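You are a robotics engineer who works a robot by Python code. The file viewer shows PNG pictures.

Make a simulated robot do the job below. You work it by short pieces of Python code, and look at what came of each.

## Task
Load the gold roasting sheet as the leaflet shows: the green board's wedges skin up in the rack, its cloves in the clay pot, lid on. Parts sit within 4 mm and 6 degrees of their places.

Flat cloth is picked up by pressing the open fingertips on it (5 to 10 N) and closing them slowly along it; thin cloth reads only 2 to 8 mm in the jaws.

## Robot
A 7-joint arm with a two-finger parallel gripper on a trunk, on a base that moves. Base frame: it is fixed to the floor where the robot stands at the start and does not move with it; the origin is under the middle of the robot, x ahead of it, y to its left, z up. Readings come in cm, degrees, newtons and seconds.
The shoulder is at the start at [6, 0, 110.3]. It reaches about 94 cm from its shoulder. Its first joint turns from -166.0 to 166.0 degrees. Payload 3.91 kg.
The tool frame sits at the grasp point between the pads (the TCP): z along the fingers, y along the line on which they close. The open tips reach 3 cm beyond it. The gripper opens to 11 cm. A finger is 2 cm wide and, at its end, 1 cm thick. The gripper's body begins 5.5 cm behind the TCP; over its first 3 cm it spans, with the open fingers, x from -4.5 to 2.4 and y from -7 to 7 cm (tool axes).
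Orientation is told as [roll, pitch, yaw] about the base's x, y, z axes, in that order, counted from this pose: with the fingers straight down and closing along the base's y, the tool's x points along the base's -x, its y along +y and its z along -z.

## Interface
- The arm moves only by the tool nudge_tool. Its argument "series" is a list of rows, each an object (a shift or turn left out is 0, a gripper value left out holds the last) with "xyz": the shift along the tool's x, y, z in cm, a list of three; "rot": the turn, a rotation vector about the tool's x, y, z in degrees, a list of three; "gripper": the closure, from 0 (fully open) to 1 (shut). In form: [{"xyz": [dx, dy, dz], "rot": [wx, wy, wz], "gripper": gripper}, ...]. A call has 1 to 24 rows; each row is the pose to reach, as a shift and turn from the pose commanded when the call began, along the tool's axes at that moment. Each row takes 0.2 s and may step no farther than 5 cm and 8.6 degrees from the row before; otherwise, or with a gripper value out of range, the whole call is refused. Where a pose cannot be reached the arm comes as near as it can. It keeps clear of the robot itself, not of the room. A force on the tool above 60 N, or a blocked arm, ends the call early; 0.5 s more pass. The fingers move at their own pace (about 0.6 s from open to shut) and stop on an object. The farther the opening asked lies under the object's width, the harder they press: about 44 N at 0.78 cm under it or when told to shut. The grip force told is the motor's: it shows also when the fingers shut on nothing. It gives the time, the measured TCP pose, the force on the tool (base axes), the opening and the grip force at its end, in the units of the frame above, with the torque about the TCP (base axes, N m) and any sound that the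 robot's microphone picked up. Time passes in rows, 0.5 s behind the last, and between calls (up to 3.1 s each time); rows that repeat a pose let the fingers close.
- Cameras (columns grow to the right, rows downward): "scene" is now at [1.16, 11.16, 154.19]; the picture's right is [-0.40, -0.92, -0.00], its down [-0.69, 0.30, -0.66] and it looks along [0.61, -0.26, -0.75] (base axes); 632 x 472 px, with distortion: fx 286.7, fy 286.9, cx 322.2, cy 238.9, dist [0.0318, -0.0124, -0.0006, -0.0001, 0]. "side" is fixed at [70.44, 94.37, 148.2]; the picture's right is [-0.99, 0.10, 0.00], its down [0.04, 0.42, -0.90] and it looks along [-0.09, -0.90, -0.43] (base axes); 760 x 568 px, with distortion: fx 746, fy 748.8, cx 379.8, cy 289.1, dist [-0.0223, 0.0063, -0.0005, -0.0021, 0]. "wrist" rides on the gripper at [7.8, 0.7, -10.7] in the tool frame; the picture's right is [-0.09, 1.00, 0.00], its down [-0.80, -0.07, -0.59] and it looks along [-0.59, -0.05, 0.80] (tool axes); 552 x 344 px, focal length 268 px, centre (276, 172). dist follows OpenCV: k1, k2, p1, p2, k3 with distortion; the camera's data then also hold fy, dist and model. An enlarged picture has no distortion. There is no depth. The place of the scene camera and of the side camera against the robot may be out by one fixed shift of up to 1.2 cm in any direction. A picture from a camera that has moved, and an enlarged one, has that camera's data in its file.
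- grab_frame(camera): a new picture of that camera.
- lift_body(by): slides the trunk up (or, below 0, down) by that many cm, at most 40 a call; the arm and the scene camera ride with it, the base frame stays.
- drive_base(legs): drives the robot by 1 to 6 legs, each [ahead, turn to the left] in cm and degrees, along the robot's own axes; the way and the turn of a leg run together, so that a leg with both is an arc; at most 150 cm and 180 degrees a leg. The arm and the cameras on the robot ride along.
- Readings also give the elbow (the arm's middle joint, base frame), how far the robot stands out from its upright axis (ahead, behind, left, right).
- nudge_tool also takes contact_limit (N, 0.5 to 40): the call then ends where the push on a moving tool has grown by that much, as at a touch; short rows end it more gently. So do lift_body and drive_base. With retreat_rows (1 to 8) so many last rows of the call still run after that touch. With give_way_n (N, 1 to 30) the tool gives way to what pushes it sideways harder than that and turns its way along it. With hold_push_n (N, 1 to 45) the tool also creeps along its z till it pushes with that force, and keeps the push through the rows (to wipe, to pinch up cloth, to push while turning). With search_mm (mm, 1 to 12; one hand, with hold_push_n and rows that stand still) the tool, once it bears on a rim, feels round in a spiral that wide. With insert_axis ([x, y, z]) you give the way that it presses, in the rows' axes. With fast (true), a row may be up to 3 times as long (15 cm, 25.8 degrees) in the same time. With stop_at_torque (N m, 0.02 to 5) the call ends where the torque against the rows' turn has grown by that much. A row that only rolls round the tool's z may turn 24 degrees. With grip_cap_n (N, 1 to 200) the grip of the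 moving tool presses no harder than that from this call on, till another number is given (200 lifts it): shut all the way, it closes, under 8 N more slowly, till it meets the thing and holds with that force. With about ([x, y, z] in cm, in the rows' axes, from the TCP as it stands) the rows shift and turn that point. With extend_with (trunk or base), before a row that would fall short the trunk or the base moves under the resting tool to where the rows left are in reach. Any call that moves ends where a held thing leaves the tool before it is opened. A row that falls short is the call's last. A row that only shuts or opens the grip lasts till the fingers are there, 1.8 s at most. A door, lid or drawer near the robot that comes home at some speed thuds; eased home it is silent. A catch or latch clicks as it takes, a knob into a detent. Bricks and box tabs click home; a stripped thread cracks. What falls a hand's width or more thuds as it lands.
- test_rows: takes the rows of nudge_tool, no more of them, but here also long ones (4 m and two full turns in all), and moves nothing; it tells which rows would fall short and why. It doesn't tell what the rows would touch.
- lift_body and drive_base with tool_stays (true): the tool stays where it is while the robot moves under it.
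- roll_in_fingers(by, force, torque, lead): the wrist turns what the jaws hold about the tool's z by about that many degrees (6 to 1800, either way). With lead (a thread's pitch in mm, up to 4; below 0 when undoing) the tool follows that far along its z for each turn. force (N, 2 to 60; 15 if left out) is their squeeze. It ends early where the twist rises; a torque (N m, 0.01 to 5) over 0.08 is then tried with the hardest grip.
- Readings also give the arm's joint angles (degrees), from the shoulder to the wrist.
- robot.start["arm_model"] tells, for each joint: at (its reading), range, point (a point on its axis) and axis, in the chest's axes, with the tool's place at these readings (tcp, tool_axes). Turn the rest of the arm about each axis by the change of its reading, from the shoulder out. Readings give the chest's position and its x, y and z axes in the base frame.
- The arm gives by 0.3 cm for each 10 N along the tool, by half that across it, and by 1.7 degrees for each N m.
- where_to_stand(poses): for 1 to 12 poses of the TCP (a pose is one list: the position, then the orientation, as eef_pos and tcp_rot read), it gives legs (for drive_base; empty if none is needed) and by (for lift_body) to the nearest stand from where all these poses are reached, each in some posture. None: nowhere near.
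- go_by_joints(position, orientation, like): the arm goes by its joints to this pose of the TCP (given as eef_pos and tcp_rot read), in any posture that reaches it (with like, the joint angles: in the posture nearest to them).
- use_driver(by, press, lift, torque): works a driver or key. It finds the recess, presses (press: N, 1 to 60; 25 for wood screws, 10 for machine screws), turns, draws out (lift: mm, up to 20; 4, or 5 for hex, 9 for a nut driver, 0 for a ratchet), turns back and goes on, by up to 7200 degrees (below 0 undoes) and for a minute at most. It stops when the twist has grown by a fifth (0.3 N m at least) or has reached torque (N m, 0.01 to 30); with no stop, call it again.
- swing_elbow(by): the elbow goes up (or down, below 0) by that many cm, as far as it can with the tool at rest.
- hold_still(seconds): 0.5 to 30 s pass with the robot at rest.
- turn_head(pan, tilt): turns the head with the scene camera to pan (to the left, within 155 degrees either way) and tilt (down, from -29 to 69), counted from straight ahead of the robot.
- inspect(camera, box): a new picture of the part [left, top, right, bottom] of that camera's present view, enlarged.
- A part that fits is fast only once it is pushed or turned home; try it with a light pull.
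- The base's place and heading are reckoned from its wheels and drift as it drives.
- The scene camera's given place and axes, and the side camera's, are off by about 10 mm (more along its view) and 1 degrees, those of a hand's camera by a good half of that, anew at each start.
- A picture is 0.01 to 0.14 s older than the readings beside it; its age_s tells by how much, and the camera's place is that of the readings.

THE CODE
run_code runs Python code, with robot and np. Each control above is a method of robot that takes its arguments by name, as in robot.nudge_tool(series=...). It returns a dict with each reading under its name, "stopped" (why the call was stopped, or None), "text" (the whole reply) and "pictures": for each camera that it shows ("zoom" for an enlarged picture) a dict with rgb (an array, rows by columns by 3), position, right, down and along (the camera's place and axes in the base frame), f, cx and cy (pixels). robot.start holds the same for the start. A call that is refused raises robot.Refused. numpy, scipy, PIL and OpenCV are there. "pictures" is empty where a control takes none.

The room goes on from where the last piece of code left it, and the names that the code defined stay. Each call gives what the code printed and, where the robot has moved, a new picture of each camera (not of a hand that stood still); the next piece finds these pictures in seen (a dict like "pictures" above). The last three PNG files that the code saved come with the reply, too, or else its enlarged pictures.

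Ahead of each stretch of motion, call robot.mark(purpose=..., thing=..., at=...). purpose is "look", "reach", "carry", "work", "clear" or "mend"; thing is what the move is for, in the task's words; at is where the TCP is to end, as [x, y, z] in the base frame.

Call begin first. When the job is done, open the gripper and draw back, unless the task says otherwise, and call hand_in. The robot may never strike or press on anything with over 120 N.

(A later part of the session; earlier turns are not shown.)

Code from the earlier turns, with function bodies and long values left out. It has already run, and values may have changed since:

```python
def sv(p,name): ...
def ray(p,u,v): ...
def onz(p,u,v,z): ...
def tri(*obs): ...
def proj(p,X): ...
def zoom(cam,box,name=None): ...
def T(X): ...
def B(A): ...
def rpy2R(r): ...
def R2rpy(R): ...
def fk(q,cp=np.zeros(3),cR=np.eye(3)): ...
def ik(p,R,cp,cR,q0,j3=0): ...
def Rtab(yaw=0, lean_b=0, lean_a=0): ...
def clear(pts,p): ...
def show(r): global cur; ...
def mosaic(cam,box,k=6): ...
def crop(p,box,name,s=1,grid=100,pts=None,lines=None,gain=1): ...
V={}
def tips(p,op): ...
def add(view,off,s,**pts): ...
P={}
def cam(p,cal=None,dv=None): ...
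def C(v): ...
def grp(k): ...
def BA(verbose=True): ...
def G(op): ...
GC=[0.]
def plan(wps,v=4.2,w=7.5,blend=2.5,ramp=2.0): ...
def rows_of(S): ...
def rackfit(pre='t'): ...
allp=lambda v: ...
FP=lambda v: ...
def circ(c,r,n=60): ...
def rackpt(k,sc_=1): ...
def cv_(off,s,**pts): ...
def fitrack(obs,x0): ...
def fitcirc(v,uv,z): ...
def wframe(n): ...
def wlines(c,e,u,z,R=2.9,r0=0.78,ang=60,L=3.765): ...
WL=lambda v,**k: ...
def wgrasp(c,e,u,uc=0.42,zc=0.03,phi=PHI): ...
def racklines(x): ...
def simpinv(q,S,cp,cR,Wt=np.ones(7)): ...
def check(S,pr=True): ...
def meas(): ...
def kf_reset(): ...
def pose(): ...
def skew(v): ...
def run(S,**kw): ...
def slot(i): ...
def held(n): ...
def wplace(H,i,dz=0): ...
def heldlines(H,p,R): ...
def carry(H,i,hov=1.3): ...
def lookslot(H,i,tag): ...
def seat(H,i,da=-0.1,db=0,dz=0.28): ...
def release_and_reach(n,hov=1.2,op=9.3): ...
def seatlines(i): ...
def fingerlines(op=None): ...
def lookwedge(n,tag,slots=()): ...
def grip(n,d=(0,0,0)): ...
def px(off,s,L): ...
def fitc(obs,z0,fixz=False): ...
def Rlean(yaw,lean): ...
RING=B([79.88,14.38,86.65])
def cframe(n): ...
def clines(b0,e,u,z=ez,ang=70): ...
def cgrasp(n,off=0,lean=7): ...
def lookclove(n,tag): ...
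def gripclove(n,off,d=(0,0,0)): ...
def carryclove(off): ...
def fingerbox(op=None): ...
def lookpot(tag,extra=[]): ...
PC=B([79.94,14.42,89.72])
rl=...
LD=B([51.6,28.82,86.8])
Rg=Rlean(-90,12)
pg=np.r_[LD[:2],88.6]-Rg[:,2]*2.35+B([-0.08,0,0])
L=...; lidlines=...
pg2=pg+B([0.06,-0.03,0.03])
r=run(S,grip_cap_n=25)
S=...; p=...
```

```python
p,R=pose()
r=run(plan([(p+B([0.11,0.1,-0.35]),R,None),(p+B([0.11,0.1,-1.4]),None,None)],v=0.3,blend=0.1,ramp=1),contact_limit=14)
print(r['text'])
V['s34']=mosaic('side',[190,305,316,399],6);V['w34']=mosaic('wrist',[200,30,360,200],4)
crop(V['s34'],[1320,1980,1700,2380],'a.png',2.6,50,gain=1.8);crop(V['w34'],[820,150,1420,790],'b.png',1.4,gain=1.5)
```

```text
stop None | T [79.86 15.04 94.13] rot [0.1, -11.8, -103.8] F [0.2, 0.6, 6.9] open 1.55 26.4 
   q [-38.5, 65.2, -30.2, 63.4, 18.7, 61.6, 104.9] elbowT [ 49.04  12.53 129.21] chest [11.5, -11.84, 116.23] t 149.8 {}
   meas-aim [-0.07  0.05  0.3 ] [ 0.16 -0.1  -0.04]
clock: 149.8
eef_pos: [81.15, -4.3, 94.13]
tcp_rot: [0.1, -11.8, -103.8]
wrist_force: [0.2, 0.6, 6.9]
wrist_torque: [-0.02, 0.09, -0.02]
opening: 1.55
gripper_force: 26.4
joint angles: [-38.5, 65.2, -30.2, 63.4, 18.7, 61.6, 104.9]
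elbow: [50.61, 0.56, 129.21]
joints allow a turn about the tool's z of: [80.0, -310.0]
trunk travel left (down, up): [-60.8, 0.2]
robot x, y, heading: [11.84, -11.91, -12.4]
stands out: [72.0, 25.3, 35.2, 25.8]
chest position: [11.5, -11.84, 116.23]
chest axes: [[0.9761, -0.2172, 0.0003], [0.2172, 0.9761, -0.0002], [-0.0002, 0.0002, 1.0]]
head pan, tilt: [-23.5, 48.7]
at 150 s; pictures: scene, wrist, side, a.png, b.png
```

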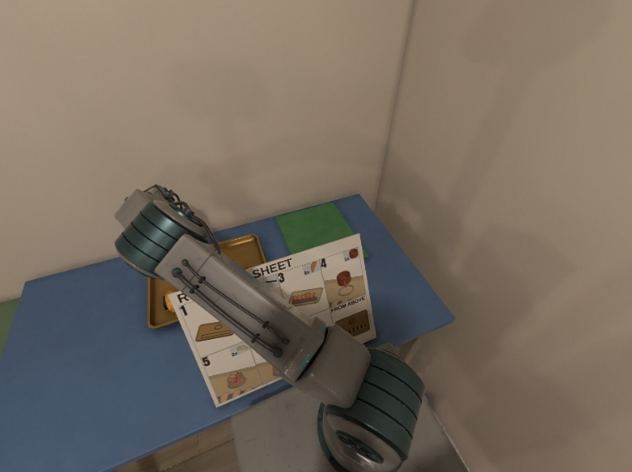

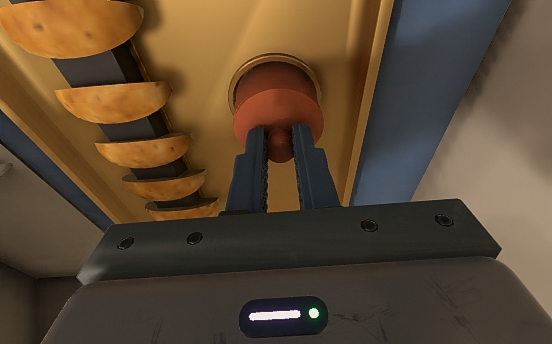

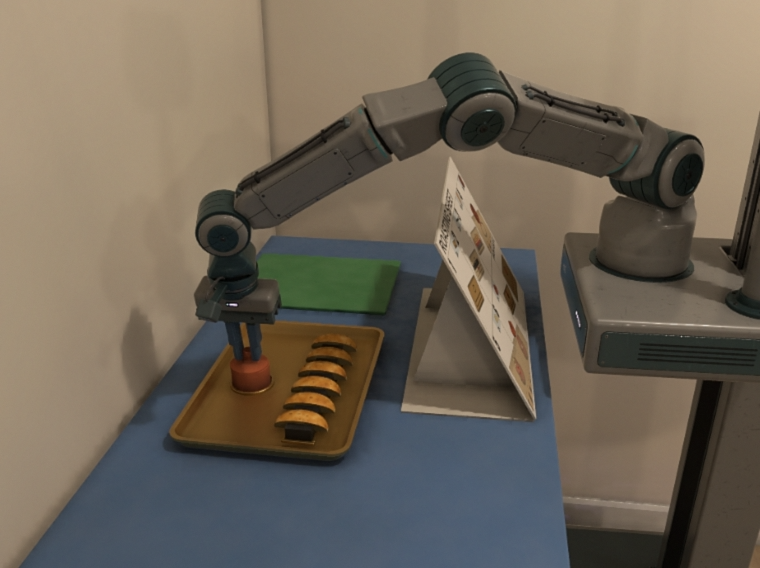

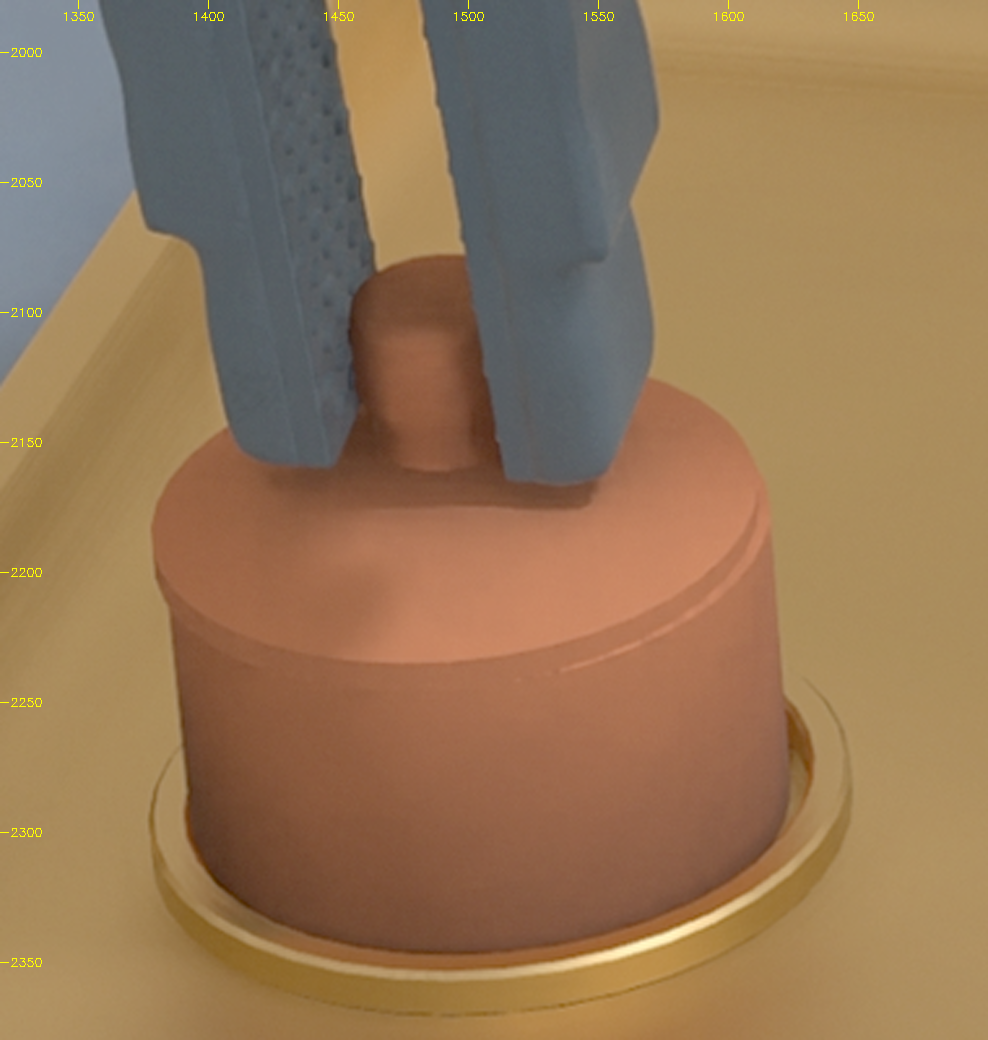

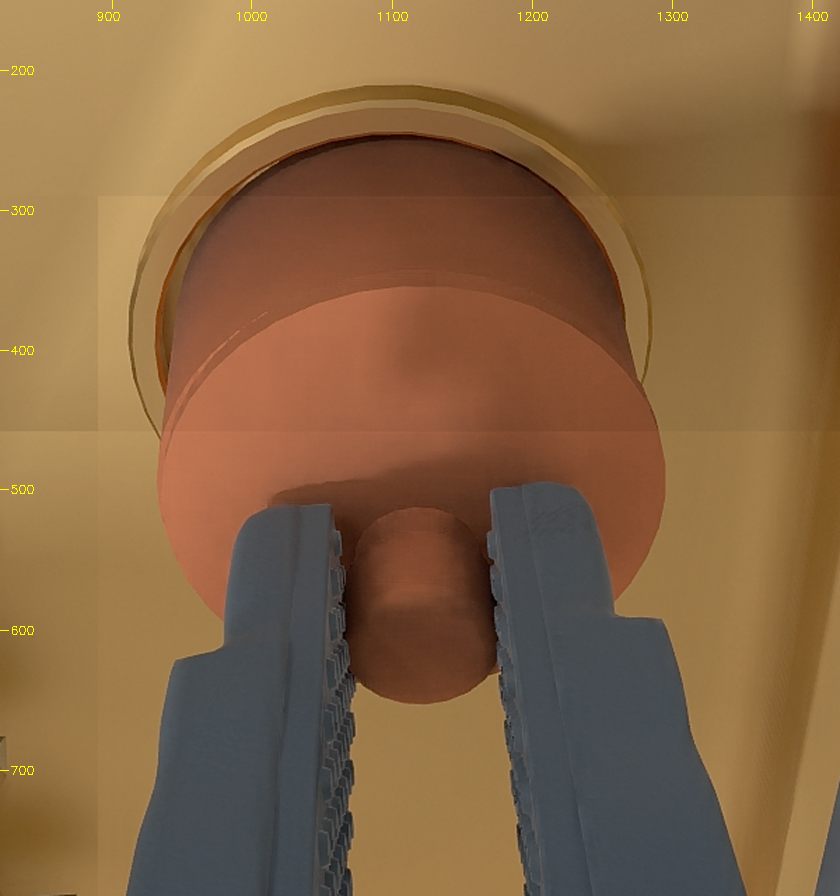

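```python
p,R=pose();pe=p+B([-3,0,17])
robot.mark(purpose='clear',thing='lid',at=list(pe))
GC[0]=G(5)
S=[(p+[0,0,0.25],R,1.0),(p+[0,0,0.25],R,G(5))]+plan([(p+[0,0,5],R,G(7)),(pe,R,G(9))],v=3,blend=2,ramp=1.5)
if check(S): run(S)
V['sf']=mosaic('side',[160,300,400,470],6);V['wf']=mosaic('wrist',[60,0,420,215],3)
L=[l for i in range(1,7) for l in seatlines(i)]+[circ(RING,3.05)]+lidlines(np.r_[RING[:2],90.04])[:2]
crop(V['sf'],[1300,1930,2250,2700],'a.png',1.4,50,gain=1.3,lines=[proj(C('sf'),l) for l in L],pts=FP('sf')[:4])
crop(V['sf'],[1000,1880,2350,2800],'b.png',1,0,gain=1.2)
crop(V['wf'],[180,0,1260,645],'c.png',1.2,0,gain=1.2)
```

```text
10 rows; arm clear 13.2 hand clear 18.1 min b -8.7 lim 41.0 q end [-43.  49. -34.  67.  14.  74. 105.] | every row is in reach
stop None | T [ 76.81  15.05 110.92] rot [0.2, -11.9, -103.8] F [0.0, 0.1, -0.1] open 8.87 0.1 
   q [-42.7, 48.8, -33.7, 67.3, 13.9, 73.8, 104.9] elbowT [ 43.36  11.12 139.03] chest [11.53, -11.84, 116.22] t 152.5 {}
   meas-aim [-0.11  0.06  0.08] [ 0.06 -0.19 -0.02]
at 153 s; pictures: scene, wrist, side, a.png, b.png, c.png
```

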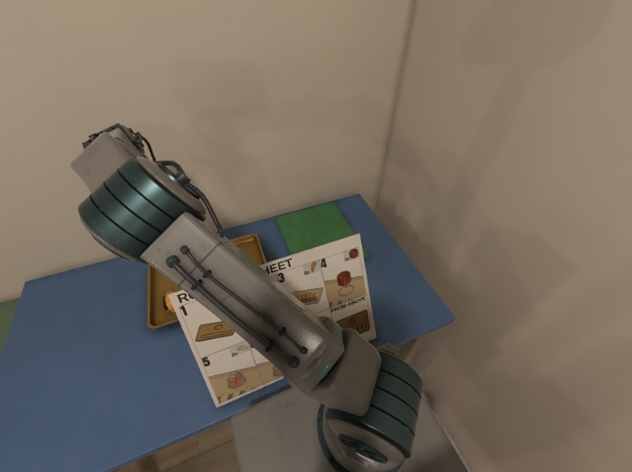

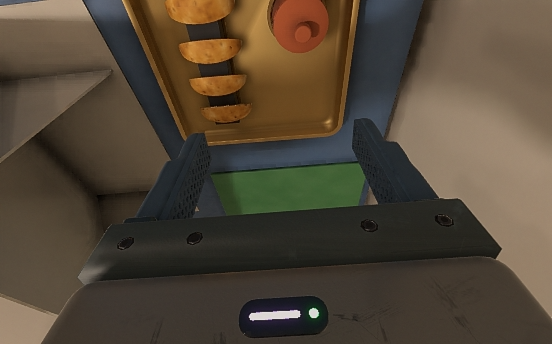

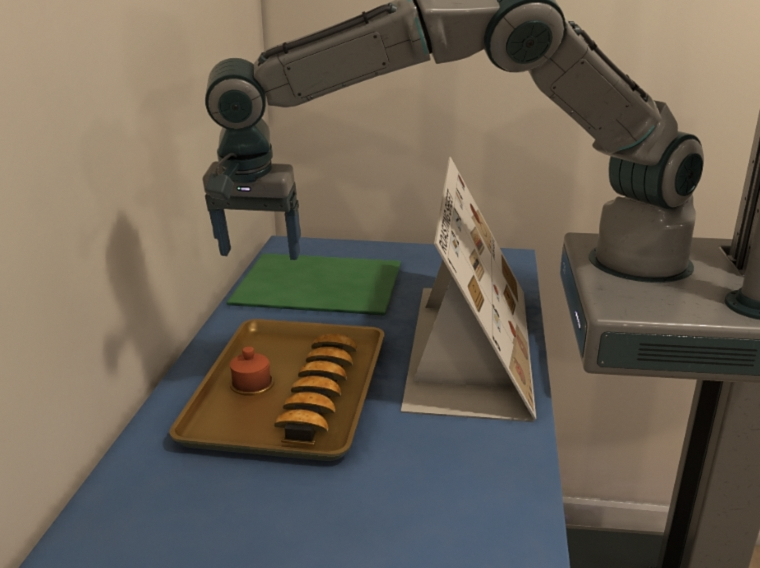

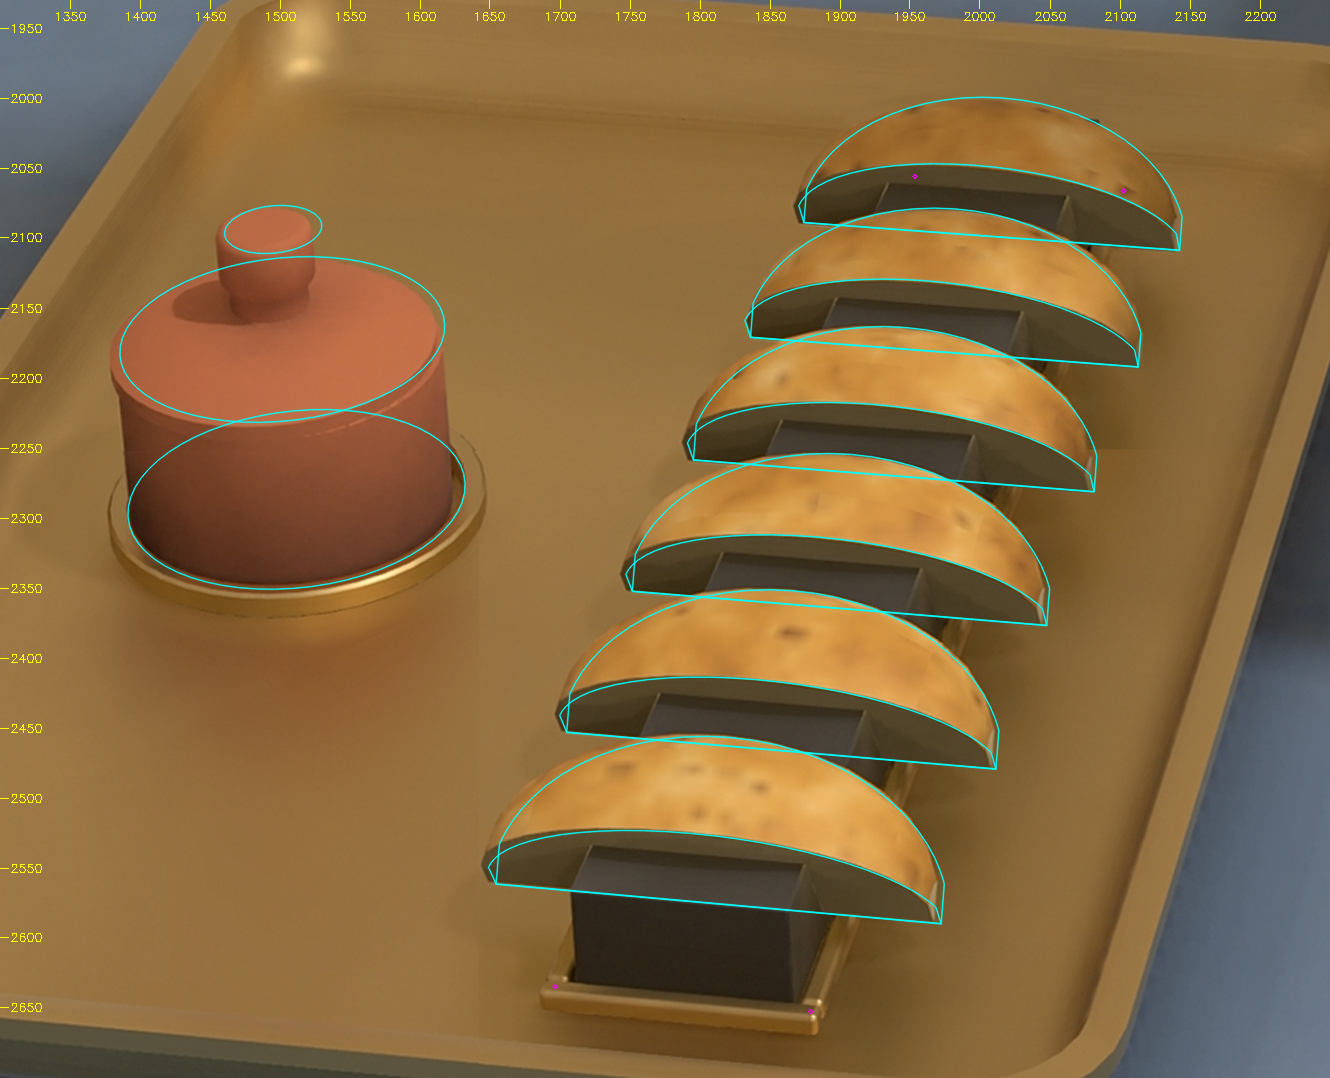

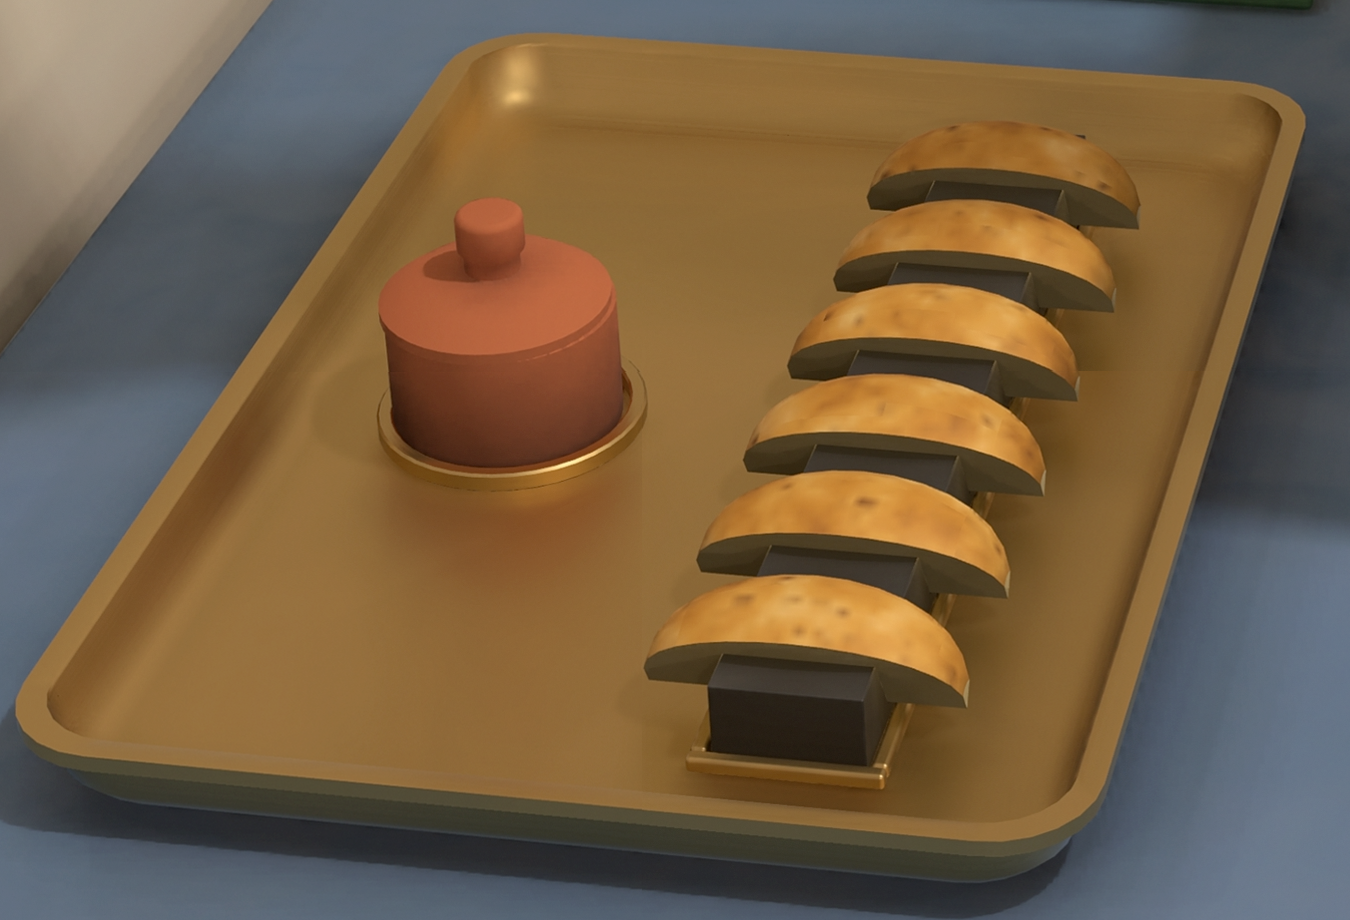

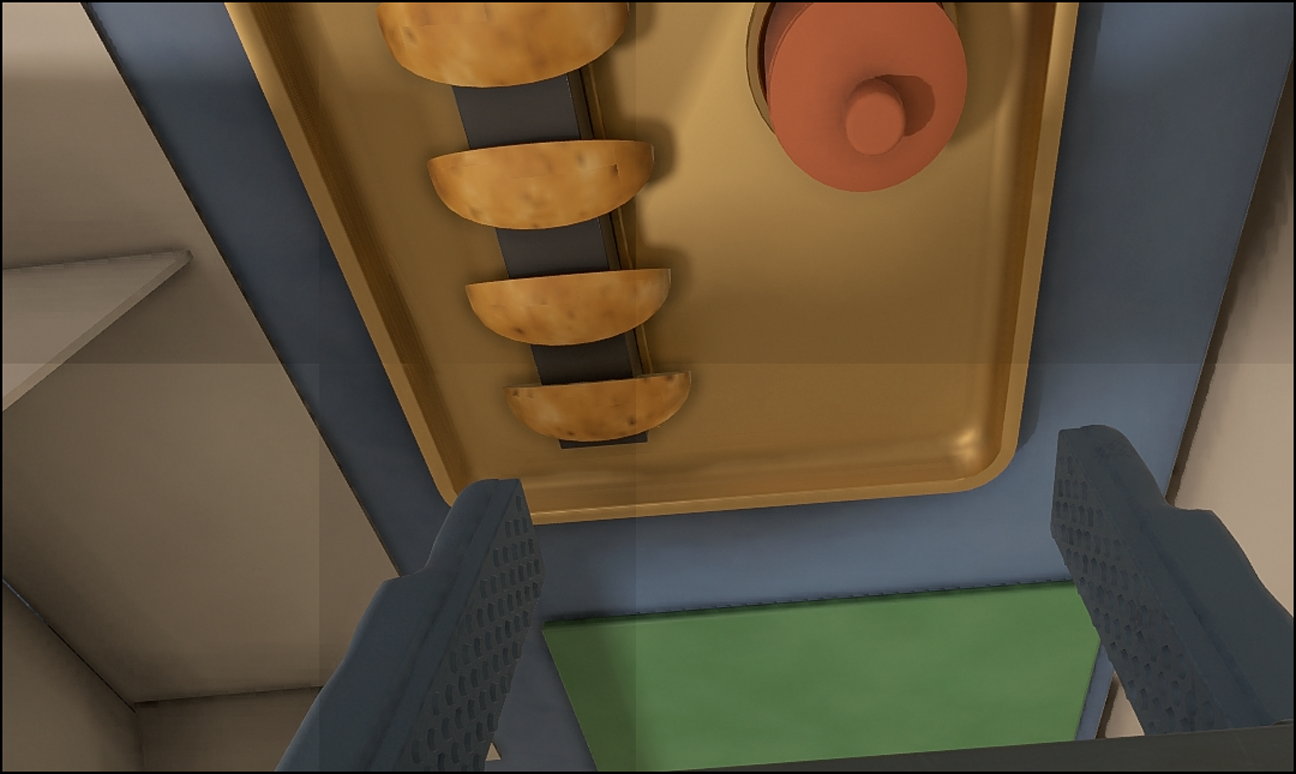

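Request:
hand_in()

```text
Handed in.
```

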